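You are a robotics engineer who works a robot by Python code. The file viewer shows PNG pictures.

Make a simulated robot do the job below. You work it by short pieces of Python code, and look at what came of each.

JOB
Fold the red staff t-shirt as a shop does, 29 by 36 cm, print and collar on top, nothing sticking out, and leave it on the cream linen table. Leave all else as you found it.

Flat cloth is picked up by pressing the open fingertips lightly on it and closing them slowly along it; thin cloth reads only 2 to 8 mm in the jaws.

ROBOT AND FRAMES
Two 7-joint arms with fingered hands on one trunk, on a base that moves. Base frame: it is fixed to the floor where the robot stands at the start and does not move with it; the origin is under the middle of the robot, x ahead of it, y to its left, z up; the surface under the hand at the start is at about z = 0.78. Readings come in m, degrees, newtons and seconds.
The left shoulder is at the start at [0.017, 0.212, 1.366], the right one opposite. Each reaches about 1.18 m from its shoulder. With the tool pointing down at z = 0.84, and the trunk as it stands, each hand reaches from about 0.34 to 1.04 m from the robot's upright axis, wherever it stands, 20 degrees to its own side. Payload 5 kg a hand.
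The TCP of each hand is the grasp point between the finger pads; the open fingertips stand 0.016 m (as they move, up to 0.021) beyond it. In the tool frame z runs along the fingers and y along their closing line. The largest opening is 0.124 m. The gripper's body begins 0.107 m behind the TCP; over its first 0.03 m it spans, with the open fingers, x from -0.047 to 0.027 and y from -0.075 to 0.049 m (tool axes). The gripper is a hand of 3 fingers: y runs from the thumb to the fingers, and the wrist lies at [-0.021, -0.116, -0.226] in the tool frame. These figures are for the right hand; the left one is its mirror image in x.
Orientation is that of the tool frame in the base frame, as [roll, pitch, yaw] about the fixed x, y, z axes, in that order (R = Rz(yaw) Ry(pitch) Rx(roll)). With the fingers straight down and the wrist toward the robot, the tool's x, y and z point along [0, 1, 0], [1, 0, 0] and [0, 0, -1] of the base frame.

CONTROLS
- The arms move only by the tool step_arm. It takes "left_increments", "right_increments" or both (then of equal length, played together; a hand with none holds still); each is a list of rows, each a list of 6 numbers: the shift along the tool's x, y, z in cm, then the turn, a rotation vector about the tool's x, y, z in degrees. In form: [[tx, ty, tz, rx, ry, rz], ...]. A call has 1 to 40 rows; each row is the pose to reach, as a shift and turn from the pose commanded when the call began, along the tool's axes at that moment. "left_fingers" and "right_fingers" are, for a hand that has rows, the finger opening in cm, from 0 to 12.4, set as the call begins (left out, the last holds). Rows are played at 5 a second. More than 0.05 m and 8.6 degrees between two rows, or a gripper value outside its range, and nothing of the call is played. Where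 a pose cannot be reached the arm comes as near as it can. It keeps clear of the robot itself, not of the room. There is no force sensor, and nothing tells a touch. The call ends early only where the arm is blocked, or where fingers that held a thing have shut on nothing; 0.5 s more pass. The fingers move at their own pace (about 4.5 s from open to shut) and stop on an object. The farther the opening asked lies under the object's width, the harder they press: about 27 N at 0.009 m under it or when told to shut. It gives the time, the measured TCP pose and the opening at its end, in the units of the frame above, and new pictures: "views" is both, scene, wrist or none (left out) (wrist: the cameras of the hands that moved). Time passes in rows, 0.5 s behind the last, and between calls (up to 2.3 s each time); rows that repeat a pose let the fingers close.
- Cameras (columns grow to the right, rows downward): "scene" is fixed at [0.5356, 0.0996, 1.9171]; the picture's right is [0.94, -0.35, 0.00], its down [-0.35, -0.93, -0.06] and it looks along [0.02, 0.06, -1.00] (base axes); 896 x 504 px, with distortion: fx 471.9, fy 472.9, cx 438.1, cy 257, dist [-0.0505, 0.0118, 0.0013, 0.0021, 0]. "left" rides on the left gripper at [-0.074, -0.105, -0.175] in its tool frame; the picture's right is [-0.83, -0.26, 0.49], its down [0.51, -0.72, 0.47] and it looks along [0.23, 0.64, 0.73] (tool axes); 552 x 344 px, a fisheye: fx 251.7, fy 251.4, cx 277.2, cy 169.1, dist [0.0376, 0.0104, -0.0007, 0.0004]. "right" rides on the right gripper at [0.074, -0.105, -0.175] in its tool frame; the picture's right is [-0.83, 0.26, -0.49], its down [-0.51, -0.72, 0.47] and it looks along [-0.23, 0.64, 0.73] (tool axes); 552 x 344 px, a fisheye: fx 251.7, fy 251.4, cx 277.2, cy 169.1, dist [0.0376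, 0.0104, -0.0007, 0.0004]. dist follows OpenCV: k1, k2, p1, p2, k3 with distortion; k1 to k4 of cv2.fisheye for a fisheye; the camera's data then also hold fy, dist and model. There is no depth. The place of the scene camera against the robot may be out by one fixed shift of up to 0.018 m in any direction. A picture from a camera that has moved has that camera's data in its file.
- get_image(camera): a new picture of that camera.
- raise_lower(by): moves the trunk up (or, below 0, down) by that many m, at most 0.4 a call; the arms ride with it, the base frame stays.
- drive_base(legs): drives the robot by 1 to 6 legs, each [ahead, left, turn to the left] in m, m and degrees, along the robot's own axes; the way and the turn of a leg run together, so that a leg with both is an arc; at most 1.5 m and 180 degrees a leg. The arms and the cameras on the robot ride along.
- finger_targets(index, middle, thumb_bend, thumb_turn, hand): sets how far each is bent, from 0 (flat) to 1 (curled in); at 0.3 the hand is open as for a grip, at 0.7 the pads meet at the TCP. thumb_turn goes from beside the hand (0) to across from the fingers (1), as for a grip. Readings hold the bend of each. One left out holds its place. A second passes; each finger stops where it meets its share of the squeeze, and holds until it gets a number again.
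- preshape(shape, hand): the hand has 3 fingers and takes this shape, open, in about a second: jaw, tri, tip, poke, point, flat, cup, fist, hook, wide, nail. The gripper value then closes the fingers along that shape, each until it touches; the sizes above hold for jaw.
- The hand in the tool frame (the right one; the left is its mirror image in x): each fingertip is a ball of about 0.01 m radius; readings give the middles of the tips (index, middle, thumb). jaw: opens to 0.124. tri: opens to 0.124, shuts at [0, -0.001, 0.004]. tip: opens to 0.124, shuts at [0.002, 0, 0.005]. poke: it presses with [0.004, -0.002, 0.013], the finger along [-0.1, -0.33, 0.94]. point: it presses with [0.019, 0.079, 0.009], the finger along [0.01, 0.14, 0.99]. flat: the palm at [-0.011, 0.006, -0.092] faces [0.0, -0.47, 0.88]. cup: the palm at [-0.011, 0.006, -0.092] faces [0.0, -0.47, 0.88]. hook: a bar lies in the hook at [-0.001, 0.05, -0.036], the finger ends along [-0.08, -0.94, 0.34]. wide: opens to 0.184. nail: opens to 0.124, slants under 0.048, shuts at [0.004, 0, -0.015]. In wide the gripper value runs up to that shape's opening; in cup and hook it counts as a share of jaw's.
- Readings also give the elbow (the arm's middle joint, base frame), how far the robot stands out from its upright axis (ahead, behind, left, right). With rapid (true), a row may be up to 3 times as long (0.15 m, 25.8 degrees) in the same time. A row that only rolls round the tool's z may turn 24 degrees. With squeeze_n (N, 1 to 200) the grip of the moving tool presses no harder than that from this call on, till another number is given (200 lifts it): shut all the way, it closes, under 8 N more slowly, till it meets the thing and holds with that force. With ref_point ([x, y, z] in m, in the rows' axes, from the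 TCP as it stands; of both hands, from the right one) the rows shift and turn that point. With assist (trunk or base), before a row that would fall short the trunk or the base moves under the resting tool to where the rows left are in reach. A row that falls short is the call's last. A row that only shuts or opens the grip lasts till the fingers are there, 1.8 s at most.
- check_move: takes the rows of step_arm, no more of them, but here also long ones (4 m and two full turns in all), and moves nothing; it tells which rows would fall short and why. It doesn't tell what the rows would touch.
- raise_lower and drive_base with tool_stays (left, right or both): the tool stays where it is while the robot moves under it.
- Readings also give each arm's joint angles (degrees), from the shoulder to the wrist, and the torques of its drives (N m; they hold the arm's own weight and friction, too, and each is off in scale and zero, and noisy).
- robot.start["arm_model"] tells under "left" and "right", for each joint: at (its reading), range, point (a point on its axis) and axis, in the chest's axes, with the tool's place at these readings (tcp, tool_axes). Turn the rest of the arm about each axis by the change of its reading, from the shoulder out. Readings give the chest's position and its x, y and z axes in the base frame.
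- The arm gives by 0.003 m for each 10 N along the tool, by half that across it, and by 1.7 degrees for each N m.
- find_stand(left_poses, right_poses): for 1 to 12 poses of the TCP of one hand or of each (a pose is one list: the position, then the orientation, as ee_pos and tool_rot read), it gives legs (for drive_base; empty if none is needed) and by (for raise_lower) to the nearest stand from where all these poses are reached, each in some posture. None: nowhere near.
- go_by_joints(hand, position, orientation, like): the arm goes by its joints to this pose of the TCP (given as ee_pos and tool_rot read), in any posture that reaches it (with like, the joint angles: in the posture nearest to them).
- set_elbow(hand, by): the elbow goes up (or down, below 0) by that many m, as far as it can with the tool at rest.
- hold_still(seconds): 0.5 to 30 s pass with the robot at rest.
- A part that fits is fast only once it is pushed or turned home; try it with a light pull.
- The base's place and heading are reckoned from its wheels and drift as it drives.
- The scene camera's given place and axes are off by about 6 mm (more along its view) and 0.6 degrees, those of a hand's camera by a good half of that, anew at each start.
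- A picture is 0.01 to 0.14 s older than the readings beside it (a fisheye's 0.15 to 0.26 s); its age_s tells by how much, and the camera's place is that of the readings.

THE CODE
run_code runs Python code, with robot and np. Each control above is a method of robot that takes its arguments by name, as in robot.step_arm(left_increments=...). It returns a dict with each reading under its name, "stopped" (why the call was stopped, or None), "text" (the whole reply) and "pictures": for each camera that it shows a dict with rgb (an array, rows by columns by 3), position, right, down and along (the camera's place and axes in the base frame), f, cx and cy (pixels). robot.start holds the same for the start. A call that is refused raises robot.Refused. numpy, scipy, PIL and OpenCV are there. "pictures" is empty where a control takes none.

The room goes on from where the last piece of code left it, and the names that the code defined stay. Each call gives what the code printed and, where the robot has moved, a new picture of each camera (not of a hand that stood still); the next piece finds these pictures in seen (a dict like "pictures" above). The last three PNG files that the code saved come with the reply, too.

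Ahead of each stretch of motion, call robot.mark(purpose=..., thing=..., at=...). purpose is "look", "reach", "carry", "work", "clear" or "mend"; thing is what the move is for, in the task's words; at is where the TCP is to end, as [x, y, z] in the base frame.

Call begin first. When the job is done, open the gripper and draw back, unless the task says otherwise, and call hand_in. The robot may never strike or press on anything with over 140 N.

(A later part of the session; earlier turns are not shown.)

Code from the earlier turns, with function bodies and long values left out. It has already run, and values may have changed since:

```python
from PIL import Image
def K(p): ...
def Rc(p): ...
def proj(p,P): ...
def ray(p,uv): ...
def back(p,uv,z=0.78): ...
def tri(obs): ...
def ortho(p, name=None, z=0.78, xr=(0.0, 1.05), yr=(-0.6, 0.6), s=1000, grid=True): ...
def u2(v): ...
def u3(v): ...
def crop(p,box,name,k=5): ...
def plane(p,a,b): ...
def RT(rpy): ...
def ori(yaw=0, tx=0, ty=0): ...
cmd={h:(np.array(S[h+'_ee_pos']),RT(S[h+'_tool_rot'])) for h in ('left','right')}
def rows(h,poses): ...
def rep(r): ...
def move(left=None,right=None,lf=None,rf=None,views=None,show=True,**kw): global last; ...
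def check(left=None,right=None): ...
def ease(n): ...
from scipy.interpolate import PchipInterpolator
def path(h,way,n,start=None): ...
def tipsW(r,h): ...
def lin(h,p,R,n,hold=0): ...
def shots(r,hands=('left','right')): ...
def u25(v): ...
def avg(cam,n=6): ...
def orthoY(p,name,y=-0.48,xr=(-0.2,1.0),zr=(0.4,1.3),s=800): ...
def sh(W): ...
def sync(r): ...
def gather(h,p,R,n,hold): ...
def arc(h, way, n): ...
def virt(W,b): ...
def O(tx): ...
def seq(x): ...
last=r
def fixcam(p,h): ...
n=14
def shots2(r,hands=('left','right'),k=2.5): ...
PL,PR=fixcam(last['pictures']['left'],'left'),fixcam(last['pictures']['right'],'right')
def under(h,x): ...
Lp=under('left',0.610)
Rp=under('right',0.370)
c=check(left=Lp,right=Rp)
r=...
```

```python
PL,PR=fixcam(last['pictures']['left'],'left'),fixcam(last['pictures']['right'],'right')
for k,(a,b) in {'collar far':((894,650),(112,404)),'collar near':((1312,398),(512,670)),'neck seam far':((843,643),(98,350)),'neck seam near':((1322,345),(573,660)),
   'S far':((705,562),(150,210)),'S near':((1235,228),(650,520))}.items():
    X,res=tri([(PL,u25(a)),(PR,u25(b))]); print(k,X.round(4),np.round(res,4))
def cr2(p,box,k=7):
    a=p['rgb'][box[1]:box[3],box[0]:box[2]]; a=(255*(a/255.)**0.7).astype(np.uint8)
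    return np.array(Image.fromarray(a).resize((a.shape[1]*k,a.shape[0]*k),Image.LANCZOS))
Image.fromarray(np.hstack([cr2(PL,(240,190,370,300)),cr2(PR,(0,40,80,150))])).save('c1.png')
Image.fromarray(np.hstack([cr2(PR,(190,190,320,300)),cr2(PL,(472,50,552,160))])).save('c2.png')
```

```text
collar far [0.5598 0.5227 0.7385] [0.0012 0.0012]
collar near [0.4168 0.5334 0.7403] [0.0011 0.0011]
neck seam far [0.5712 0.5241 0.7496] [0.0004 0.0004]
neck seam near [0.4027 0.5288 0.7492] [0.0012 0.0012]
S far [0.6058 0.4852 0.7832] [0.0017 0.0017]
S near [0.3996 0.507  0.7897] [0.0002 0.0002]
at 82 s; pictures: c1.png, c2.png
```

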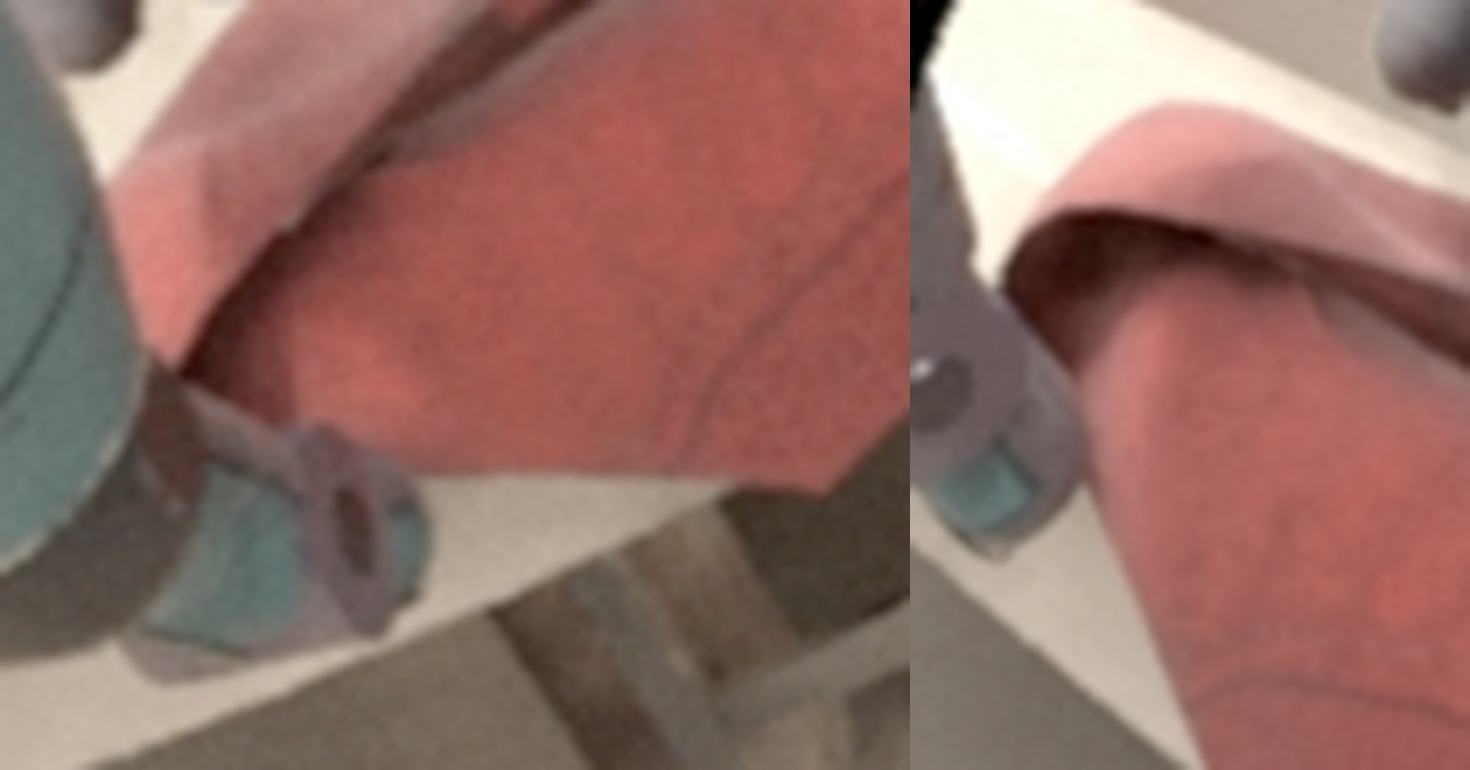

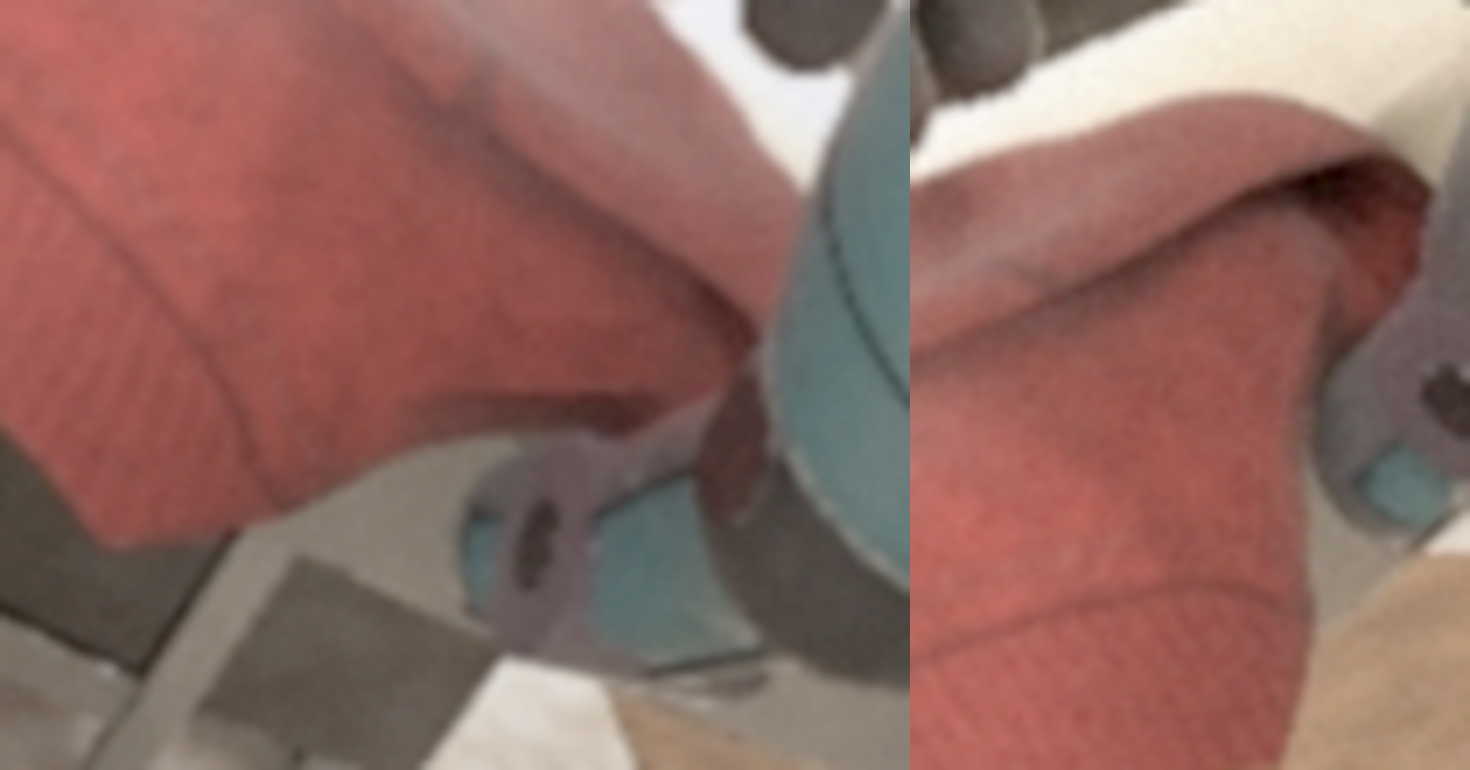

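```python
def by_thumb(x,y,z,th,w):
    R=O(th); return (np.array([x,y,z])-R.apply([0,-(w/2+0.0102),0.0037]),R)
robot.mark(purpose="mend",thing="red staff t-shirt: get the thumbs under the shoulder edge",at=[0.615,0.485,0.775])
def dn(h,x): return arc(h,[by_thumb(x,0.520,0.742,-53,0.078),by_thumb(x,0.513,0.728,-58,0.085)],7)
Lp=dn('left',0.614); Rp=dn('right',0.366)
c=check(left=Lp,right=Rp)
def zoom2(r):
    PL,PR=r['pictures']['left'],r['pictures']['right']
    Image.fromarray(np.hstack([cr2(PL,(240,170,380,300),6),cr2(PR,(0,30,90,160),6)])).save('c1.png')
    Image.fromarray(np.hstack([cr2(PR,(180,170,320,300),6),cr2(PL,(462,40,552,170),6)])).save('c2.png')
if 'every row is in reach' in c['text']:
    r=move(left=Lp,right=Rp,lf=8.5,rf=8.5,views='both'); zoom2(r)
    for h in ('left','right'): print(tipsW(last,h).round(4))
```

```text
every row is in reach
left fingertips at the last pose, as now bent (base frame): [[0.606, 0.462, 0.808], [0.63, 0.462, 0.808], [0.615, 0.507, 0.736]]
right fingertips at the last pose, as now bent (base frame): [[0.375, 0.462, 0.808], [0.352, 0.463, 0.808], [0.367, 0.508, 0.736]]
t 84.8 stopped None
left pos [0.6145, 0.4878, 0.7754] err mm [ 0.5 -0.4  0.7] rot err [ 0.2  0.1 -0.2] w 0.0845
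   tips [[-0.0089, 0.0524, 0.005], [0.0163, 0.0519, 0.0034], [0.0003, -0.053, 0.0048]] bend [0.43, 0.43, 0.43, 0.99]
   q [-6.6, 31.4, -36.5, 105.9, -100.2, -46.2, 118.7] tau [3.46, 10.8, 4.68, 15.64, -0.92, -0.88, 0.17] elbow [0.9039, 1.0552, 0.9572]
right pos [0.3663, 0.4883, 0.775] err mm [0.3 0.1 0.3] rot err [-0.   0.1 -0. ] w 0.0848
   tips [[0.0081, 0.0517, 0.005], [-0.0152, 0.0519, 0.0036], [-0.0002, -0.0526, 0.0037]] bend [0.43, 0.43, 0.42, 0.99]
   q [-9.9, 18.8, -30.5, 104.6, -110.3, -37.5, 117.5] tau [4.33, 3.81, -1.63, 12.96, -0.79, -0.9, 0.27] elbow [0.113, 1.0959, 0.9249]
chest [0.4607, 0.9841, 1.37] base [0.4602, 0.9789, -90.5]
[[0.6056 0.4557 0.8171]
 [0.6308 0.4572 0.8175]
 [0.6148 0.512  0.728 ]]
[[0.3745 0.4567 0.8162]
 [0.3512 0.4577 0.8171]
 [0.366  0.513  0.7284]]
at 85 s; pictures: scene, right, left, c1.png, c2.png
```

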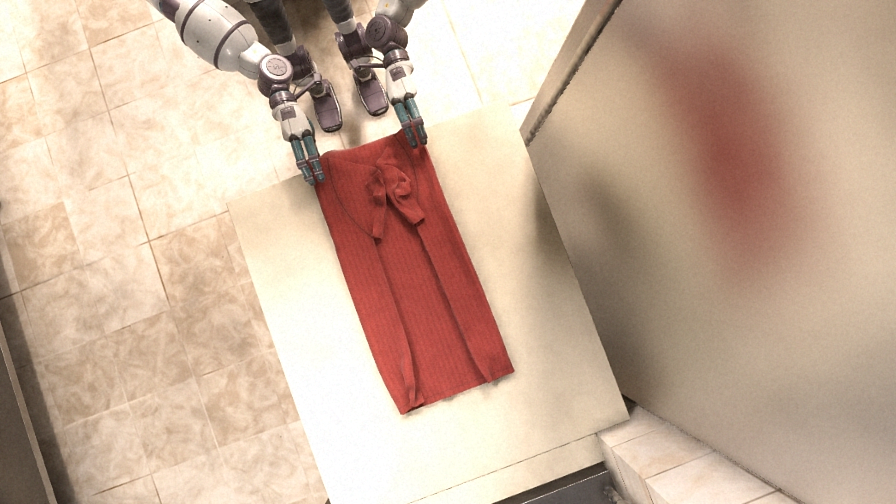

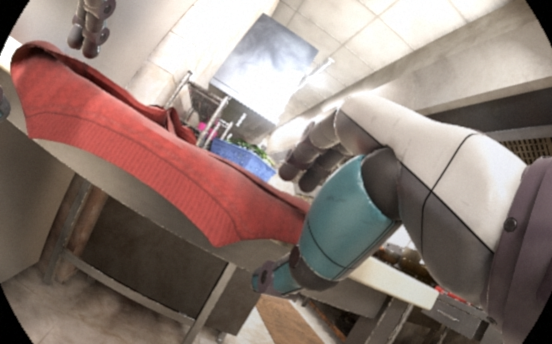

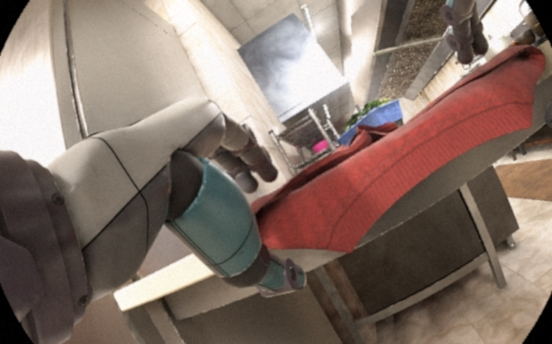

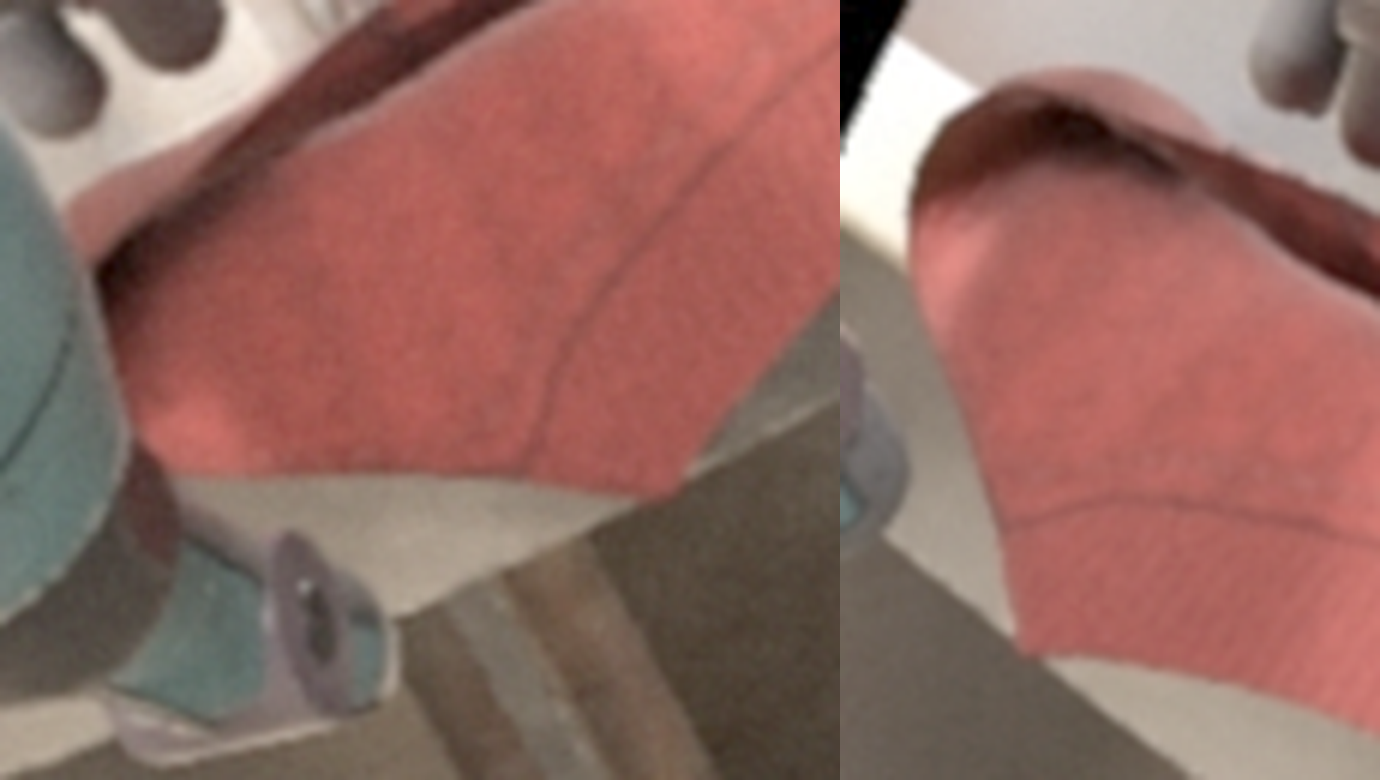

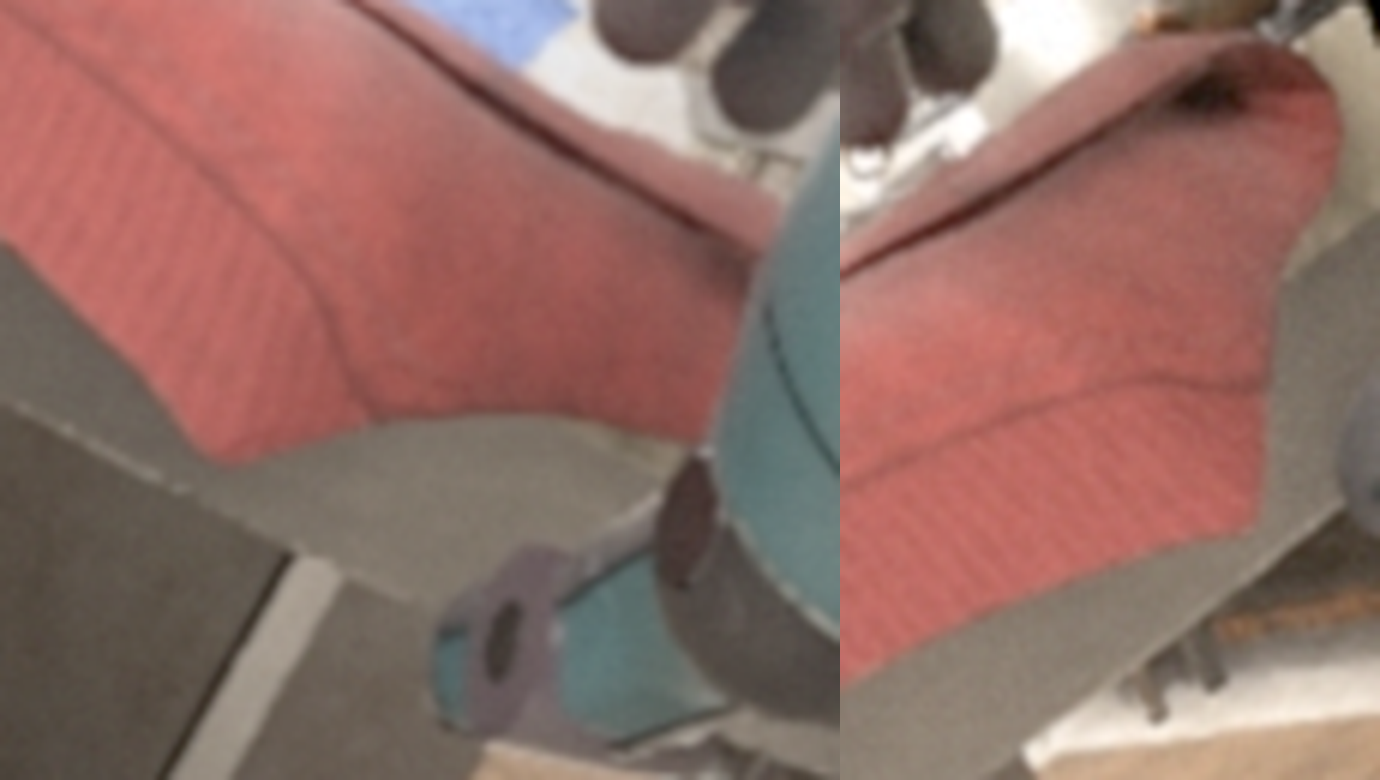

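```python
PL,PR=fixcam(last['pictures']['left'],'left'),fixcam(last['pictures']['right'],'right')
def cp(pts,o,k=6,dx=0): return (np.array(pts,float)-[dx,0]+.5)/k-.5+o
def curve(pa,A,pb,B):
    B=np.vstack([np.linspace(B[i],B[i+1],20) for i in range(len(B)-1)])
    for a in A:
        best=min((tri([(pa,a),(pb,b)]) for b in B),key=lambda t:sum(t[1])); print(best[0].round(4),np.round(best[1][0],4))
print('far');curve(PL,cp([(160,470),(250,476),(350,473),(450,473),(525,475),(675,495)],(240,170)),PR,cp([(930,130),(912,200),(912,260),(935,335),(965,410),(990,480),(1005,528),(1022,655)],(0,30),dx=840))
print('near');curve(PR,cp([(700,442),(620,425),(540,412),(450,415),(378,423),(225,463)],(180,170)),PL,cp([(1320,70),(1340,130),(1325,185),(1285,250),(1272,320),(1268,388),(1255,525)],(462,40),dx=840))
# table edge: lower rim at far and near corners
Image.fromarray(PL['rgb']).resize((1656,1032),Image.LANCZOS).save('left.png')
```

```text
far
[0.612  0.5319 0.7613] 0.0
[0.6025 0.5324 0.7562] 0.0001
[0.5917 0.5336 0.7519] 0.0
[0.5821 0.5329 0.7468] 0.0
[0.575  0.5327 0.7428] 0.0
[0.5613 0.5367 0.7346] 0.0001
near
[0.3581 0.5149 0.7623] 0.0
[0.37   0.5178 0.76  ] 0.0001
[0.3831 0.5271 0.7582] 0.0
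[0.3936 0.5317 0.7539] 0.0
[0.401  0.535  0.7501] 0.0
[0.4137 0.5368 0.7394] 0.0003
at 85 s; pictures: left.png
```

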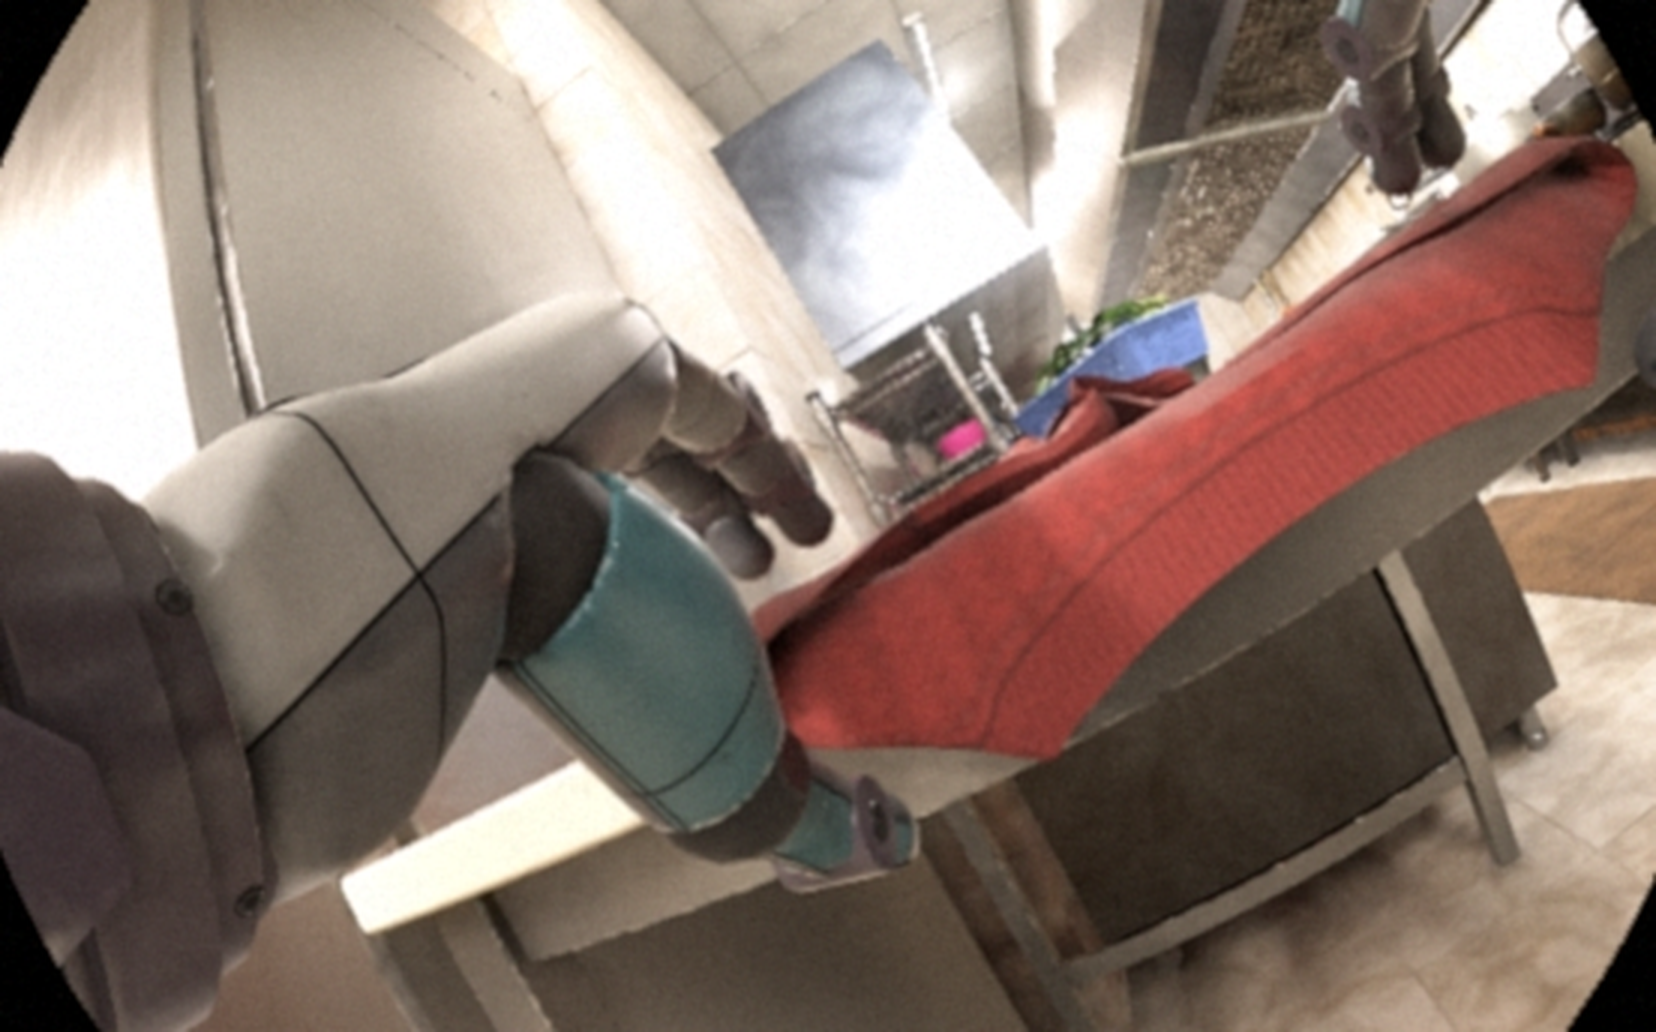

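```python
robot.mark(purpose="reach",thing="red staff t-shirt: lift both shoulder corners on the thumbs and pinch them",at=[0.612,0.515,0.80])
def scoop(xs,ys,zs,ths,n=11,w0=0.085,w1=0.045):
    s=np.linspace(0,1,len(ys)); t=np.arange(1,n+1)/n
    f=lambda v:PchipInterpolator(s,v)(t)
    X,Y,Z,T=f(xs),f(ys),f(zs),f(ths)
    return [by_thumb(X[i],Y[i],Z[i],T[i],max(w1,w0-0.0276*0.2*(i+1))) for i in range(n)]
Lp=scoop([0.614,0.613,0.613,0.613,0.613],[0.5125,0.511,0.512,0.516,0.519],[0.728,0.742,0.760,0.779,0.795],[-58,-58,-58,-57,-54])
Rp=scoop([0.366,0.373,0.375,0.373,0.371],[0.513,0.509,0.511,0.517,0.520],[0.728,0.742,0.760,0.779,0.795],[-58,-58,-58,-57,-54])
c=check(left=Lp,right=Rp)
if 'every row is in reach' in c['text']:
    r=move(left=Lp,right=Rp,lf=4.5,rf=4.5,views='both'); zoom2(r)
    for h in ('left','right'): print(tipsW(last,h).round(4))
```

```text
every row is in reach
left fingertips at the last pose, as now bent (base frame): [[0.605, 0.468, 0.863], [0.63, 0.469, 0.864], [0.614, 0.531, 0.779]]
right fingertips at the last pose, as now bent (base frame): [[0.38, 0.469, 0.863], [0.357, 0.47, 0.863], [0.372, 0.532, 0.778]]
t 87.6 stopped None
left pos [0.614, 0.5028, 0.8235] err mm [ 1.   0.  -0.1] rot err [-0.  -0.  -0.1] w 0.0452
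   tips [[-0.0092, 0.0319, 0.0053], [0.0145, 0.0321, 0.0043], [-0.0001, -0.034, 0.0033]] bend [0.55, 0.56, 0.56, 1.0]
   q [-10.8, 32.5, -32.7, 116.3, -88.7, -42.3, 105.3] tau [2.41, 10.26, 3.39, 16.39, -1.06, -0.53, 0.06] elbow [0.9139, 1.082, 0.9689]
right pos [0.3725, 0.5033, 0.8239] err mm [ 1.5 -0.5  0.3] rot err [ 0.1 -0.1  0.2] w 0.0447
   tips [[0.0077, 0.0315, 0.0043], [-0.0147, 0.032, 0.0053], [0.0002, -0.0329, 0.0037]] bend [0.56, 0.56, 0.56, 1.0]
   q [-15.8, 13.9, -24.3, 115.0, -99.4, -27.6, 101.3] tau [1.79, 2.91, -2.99, 13.53, -0.77, -0.59, 0.3] elbow [0.1492, 1.1431, 0.9319]
chest [0.4609, 0.9841, 1.3698] base [0.4602, 0.979, -90.5]
[[0.6048 0.4798 0.8462]
 [0.6285 0.4804 0.8469]
 [0.6139 0.5201 0.7941]]
[[0.3802 0.4813 0.8468]
 [0.3578 0.4801 0.8466]
 [0.3727 0.5197 0.7951]]
at 88 s; pictures: scene, right, left, c1.png, c2.png
```

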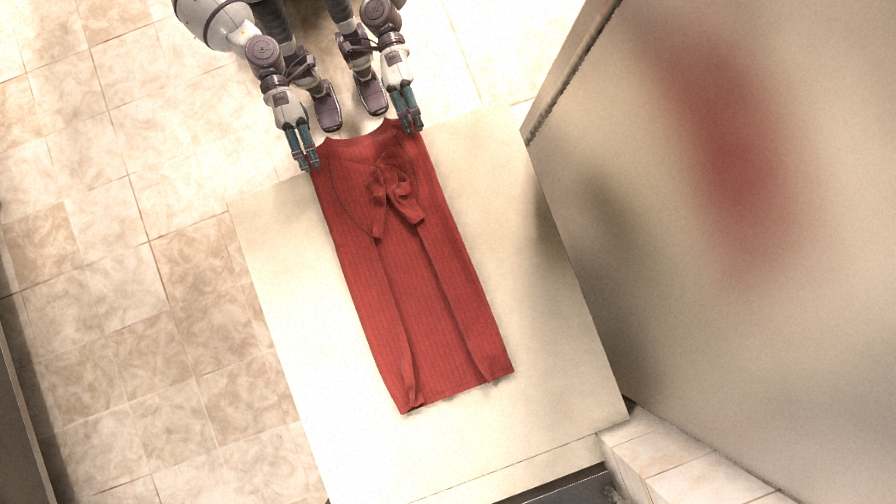

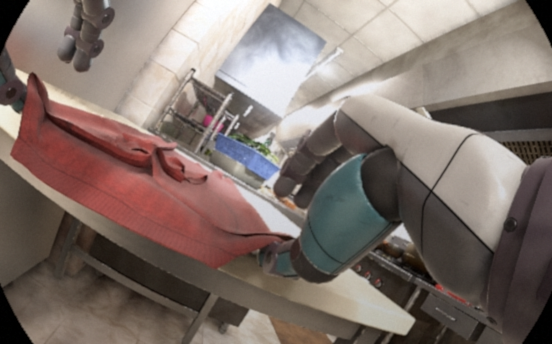

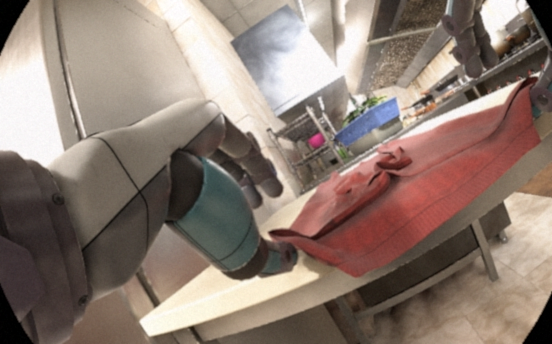

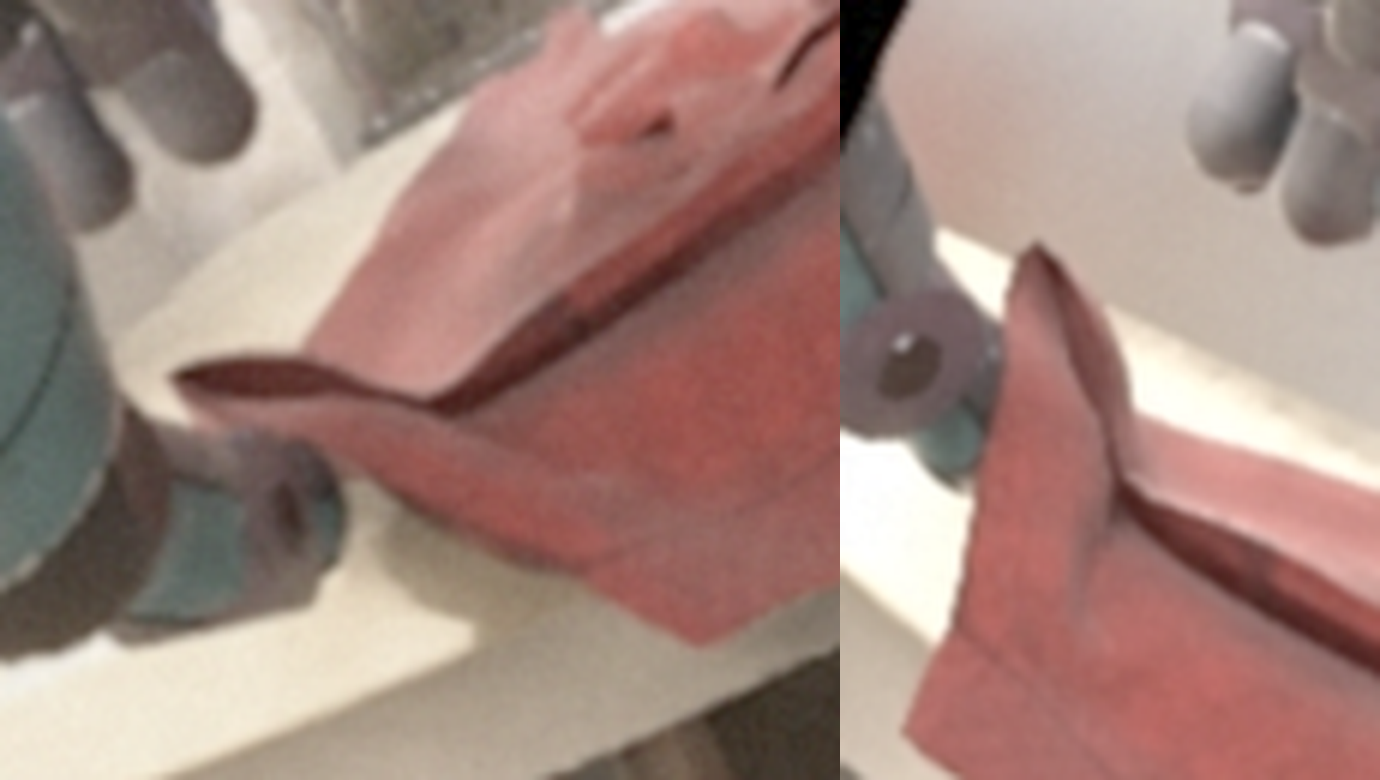

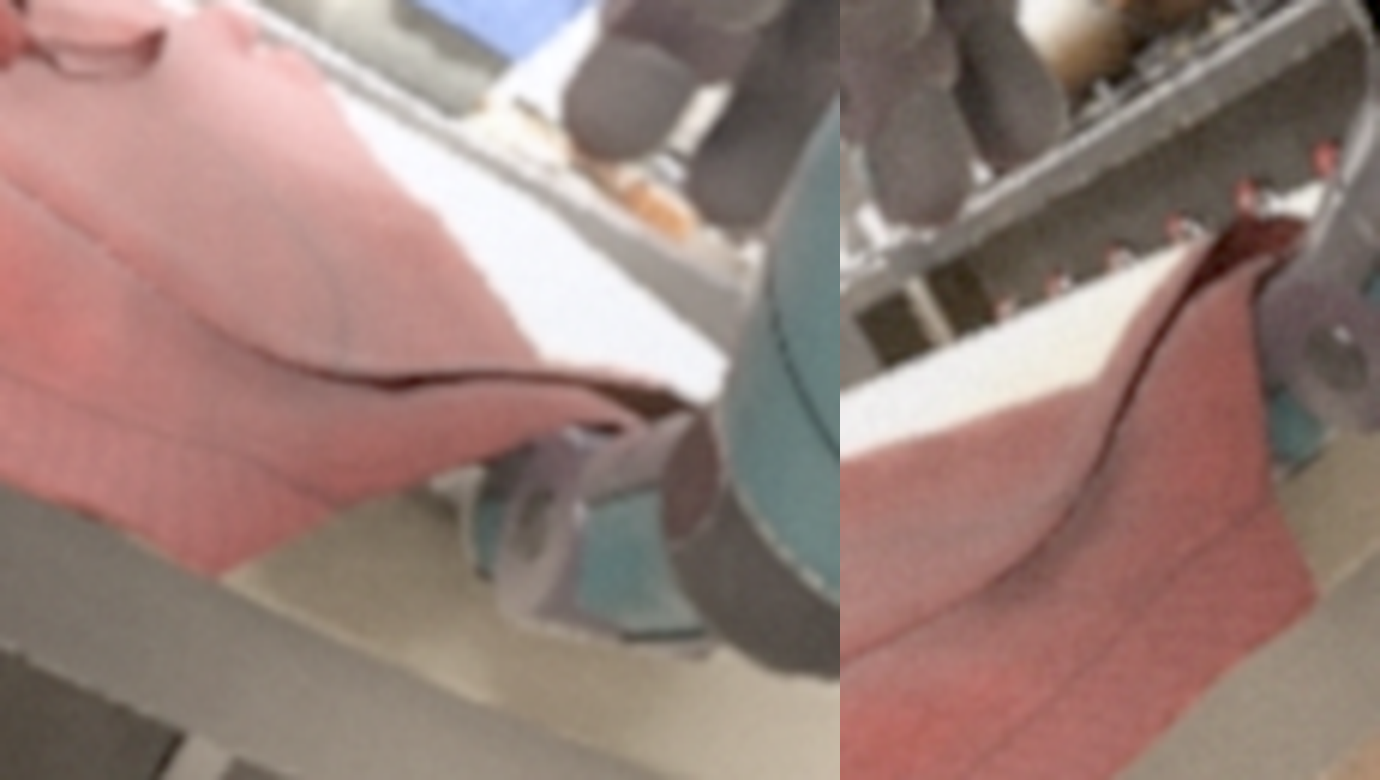

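```python
PL,PR=fixcam(last['pictures']['left'],'left'),fixcam(last['pictures']['right'],'right')
print('far corner',tri([(PL,cp((172,378),(240,170))),(PR,cp((1035,243),(0,30),dx=840))]))
print('near corner',tri([(PR,cp((690,408),(180,170))),(PL,cp((1305,228),(462,40),dx=840))]))
print('far body edge');curve(PL,cp([(215,425),(290,445),(370,480),(470,540),(580,572),(700,648)],(240,170)),PR,cp([(1035,243),(1010,290),(995,400),(975,500),(958,625),(905,735)],(0,30),dx=840))
print('far flap edge');curve(PL,cp([(240,360),(320,365),(380,392),(435,400)],(240,170)),PR,cp([(1035,243),(1085,320),(1115,400),(1118,470),(1200,520)],(0,30),dx=840))
print('near body edge');curve(PR,cp([(630,428),(560,425),(480,460),(410,490),(335,510),(220,575)],(180,170)),PL,cp([(1300,240),(1255,280),(1255,350),(1265,440),(1275,505),(1318,598)],(462,40),dx=840))
for h in ('left','right'):
    print(h, 'thumb by own+other camera');
print(((proj(PR,tipsW(last,'left'))-[0,30]+.5)*6+[840,0]).round(),((proj(PL,tipsW(last,'right'))-[462,40]+.5)*6+[840,0]).round())
print(((proj(PL,tipsW(last,'left'))-[240,170]+.5)*6).round(),((proj(PR,tipsW(last,'right'))-[180,170]+.5)*6).round())
```

```text
far corner (array([0.60815382, 0.53868907, 0.82124246]), [np.float64(0.0006757332187795006), np.float64(0.0006757332187793858)])
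near corner (array([0.37295813, 0.54298423, 0.81549387]), [np.float64(0.0027674484027325696), np.float64(0.002767448402732562)])
far body edge
[0.6063 0.5391 0.8133] 0.0001
[0.5976 0.5445 0.8081] 0.0
[0.5903 0.5484 0.8013] 0.0
[0.5831 0.5513 0.791 ] 0.0
[0.5727 0.5589 0.7849] 0.0
[0.5638 0.5705 0.7768] 0.0
far flap edge
[0.6017 0.533  0.8179] 0.0
[0.5946 0.5285 0.8121] 0.0
[0.5911 0.5236 0.8047] 0.0
[0.5838 0.5303 0.8027] 0.0007
near body edge
[0.3805 0.5487 0.8134] 0.0005
[0.3854 0.5414 0.8092] 0.0
[0.3918 0.542  0.8013] 0.0001
[0.3982 0.5452 0.7955] 0.0001
[0.406  0.5509 0.7912] 0.0001
[0.4157 0.5621 0.7829] 0.0001
left thumb by own+other camera
right thumb by own+other camera
[[1359.  229.]
 [1265.  163.]
 [ 998.  444.]] [[ 908.  168.]
 [ 995.  114.]
 [1256.  387.]]
[[210. 119.]
 [ 84. 187.]
 [275. 526.]] [[630. 107.]
 [743. 174.]
 [555. 502.]]
at 88 s; pictures: none, as the robot has not moved
```

```python
def closeon(x0,x1,y,z,n=9,hold=2):
    o=[]
    for i in range(1,n+1):
        t=i/n; o.append(by_thumb(x0+(x1-x0)*t,y,z+0.002*t,-54+4*t,0.045+(-0.002-0.045)*t))
    return o+[o[-1]]*hold
r=move(left=closeon(0.613,0.609,0.519,0.795),right=closeon(0.371,0.374,0.520,0.795),lf=0,rf=0,views='both'); zoom2(r)
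for h in ('left','right'): print(tipsW(last,h).round(4))
```

```text
t 90.6 stopped None
left pos [0.6096, 0.516, 0.8066] err mm [0.6 0.1 0.2] rot err [-0.1 -0.1 -0. ] w 0.0
   tips [[-0.0109, 0.0069, 0.0065], [0.0153, 0.0001, 0.0018], [0.0023, -0.0088, 0.0042]] bend [0.67, 0.73, 0.7, 1.0]
   q [-12.0, 31.9, -32.5, 116.9, -84.2, -41.4, 100.9] tau [1.04, 11.2, 3.76, 15.86, -1.01, -0.23, 0.11] elbow [0.909, 1.091, 0.9691]
right pos [0.3751, 0.5167, 0.8065] err mm [ 1.1 -0.2  0.1] rot err [-0.1 -0.2  0.2] w 0.0
   tips [[0.006, 0.005, 0.0058], [-0.0155, 0.006, 0.0056], [-0.0021, -0.0124, 0.0049]] bend [0.67, 0.71, 0.7, 1.0]
   q [-17.7, 12.1, -23.1, 115.4, -94.3, -25.4, 95.5] tau [-0.74, 1.32, -3.19, 13.79, -0.63, -0.34, 0.3] elbow [0.164, 1.1579, 0.935]
chest [0.4606, 0.984, 1.3699] base [0.4602, 0.9789, -90.5]
[[0.5987 0.5066 0.8077]
 [0.6249 0.5146 0.8055]
 [0.6119 0.5184 0.7972]]
[[0.3811 0.5091 0.8066]
 [0.3596 0.5085 0.8075]
 [0.373  0.5209 0.7938]]
at 91 s; pictures: scene, right, left, c1.png, c2.png
```

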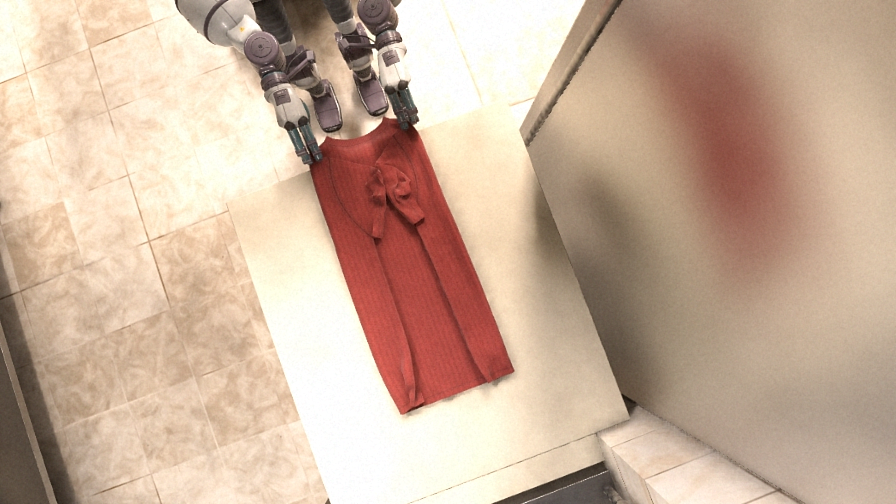

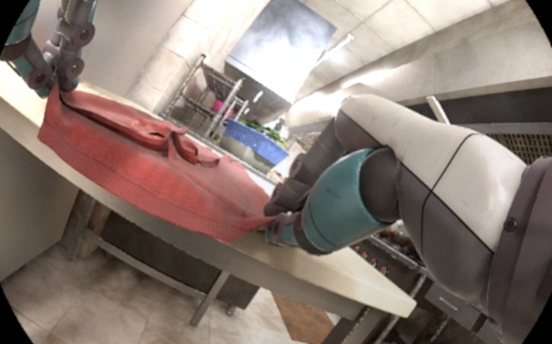

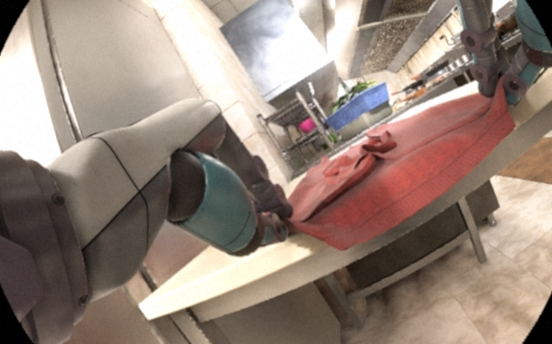

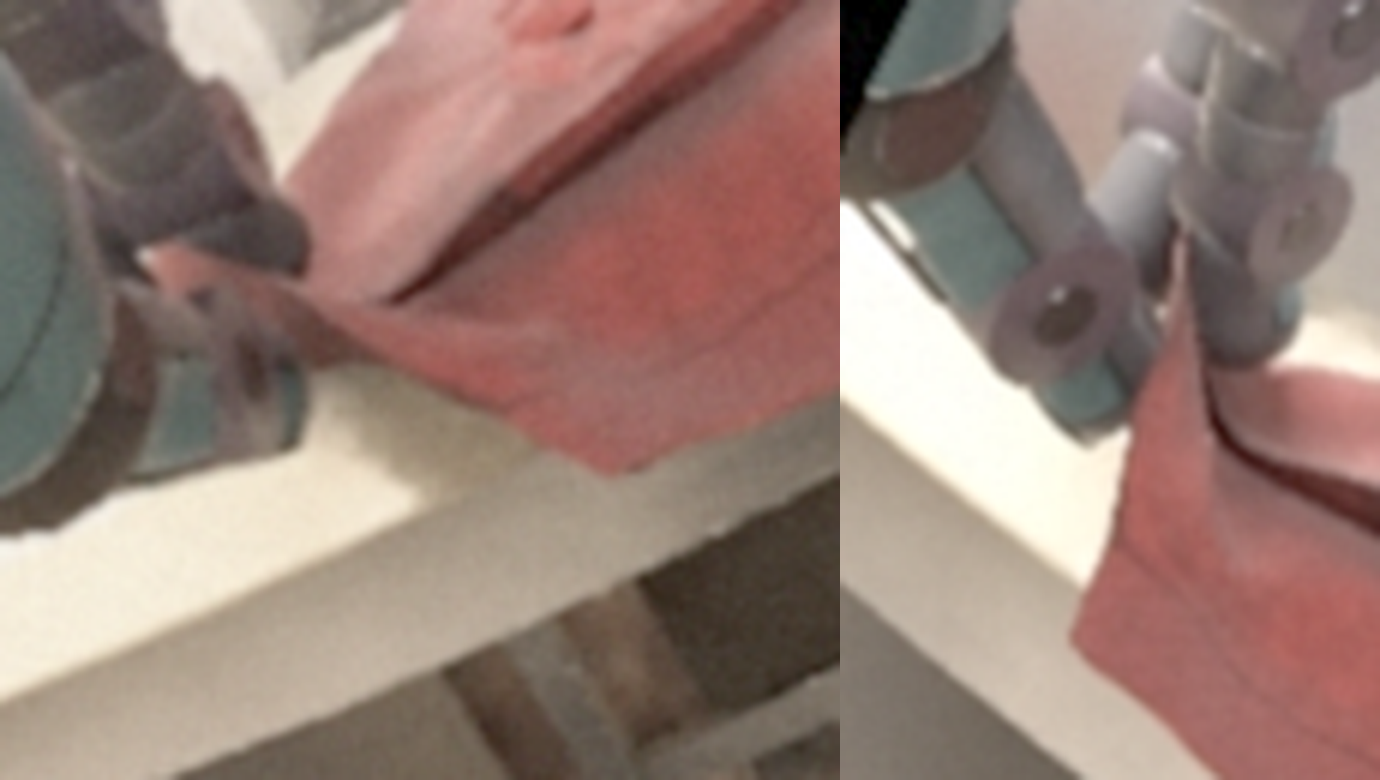

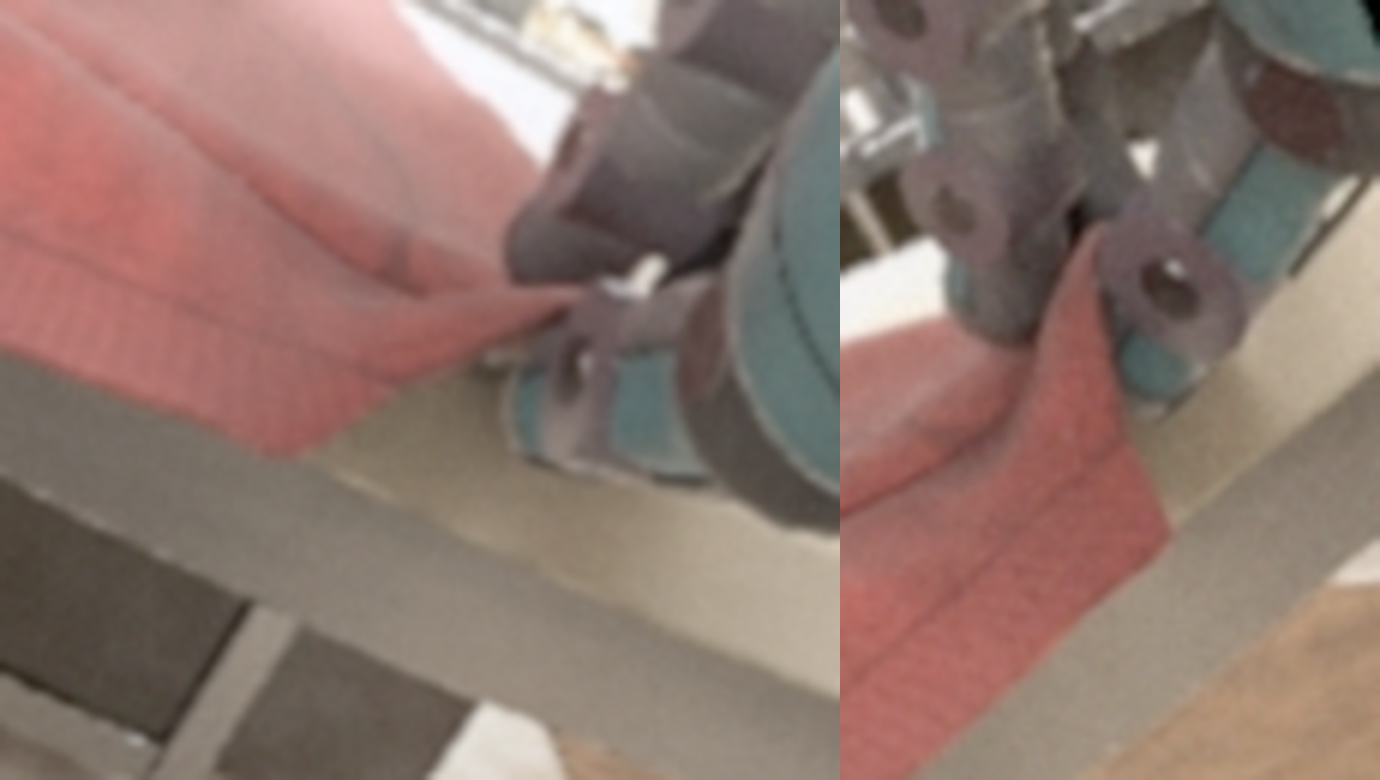

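```python
robot.mark(purpose="work",thing="red staff t-shirt: fold the shoulders over onto the hem",at=[0.62,-0.109,0.825])
yz=[(0.503,0.845,-38),(0.468,0.895,-20),(0.425,0.942,-2),(0.375,0.975,14)]
Lp=arc('left',[((x,y,z),O(t)) for x,(y,z,t) in zip([0.613,0.617,0.619,0.619],yz)],14)
Rp=arc('right',[((x,y,z),O(t)) for x,(y,z,t) in zip([0.371,0.367,0.365,0.365],yz)],14)
c=check(left=Lp,right=Rp)
if 'every row is in reach' in c['text']:
    r=move(left=Lp,right=Rp,views='both'); shots2(r)
```

```text
every row is in reach
left fingertips at the last pose, as now bent (base frame): [[0.61, 0.371, 0.968], [0.635, 0.376, 0.974], [0.622, 0.385, 0.974]]
right fingertips at the last pose, as now bent (base frame): [[0.376, 0.371, 0.968], [0.351, 0.371, 0.969], [0.365, 0.387, 0.973]]
t 95.4 stopped None
left pos [0.6198, 0.3745, 0.9749] err mm [ 0.8 -0.5 -0.1] rot err [-0.2  0.1 -0.1] w 0.0
   tips [[-0.0098, 0.006, 0.0058], [0.0146, -0.0009, 0.0017], [0.0023, -0.0088, 0.0042]] bend [0.67, 0.73, 0.7, 1.0]
   q [39.7, 30.8, -29.5, 116.0, 30.7, -103.5, 38.8] tau [29.74, 9.62, 11.28, 9.91, -0.44, 0.84, 0.03] elbow [0.901, 0.7279, 1.016]
right pos [0.366, 0.375, 0.9748] err mm [ 1.   0.  -0.2] rot err [-0.1 -0.2  0.1] w 0.0
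   tips [[0.0104, 0.006, 0.0068], [-0.0155, 0.006, 0.0056], [-0.0014, -0.0106, 0.0048]] bend [0.68, 0.71, 0.7, 1.0]
   q [35.9, 13.2, -23.1, 114.4, 14.4, -110.8, 28.1] tau [41.61, 2.6, 2.35, 9.32, -0.29, 0.34, 0.19] elbow [0.152, 0.7329, 0.958]
chest [0.4609, 0.9835, 1.3698] base [0.4602, 0.9789, -90.5]
at 96 s; pictures: scene, right, left, o_scene.png, left.png, right.png
```

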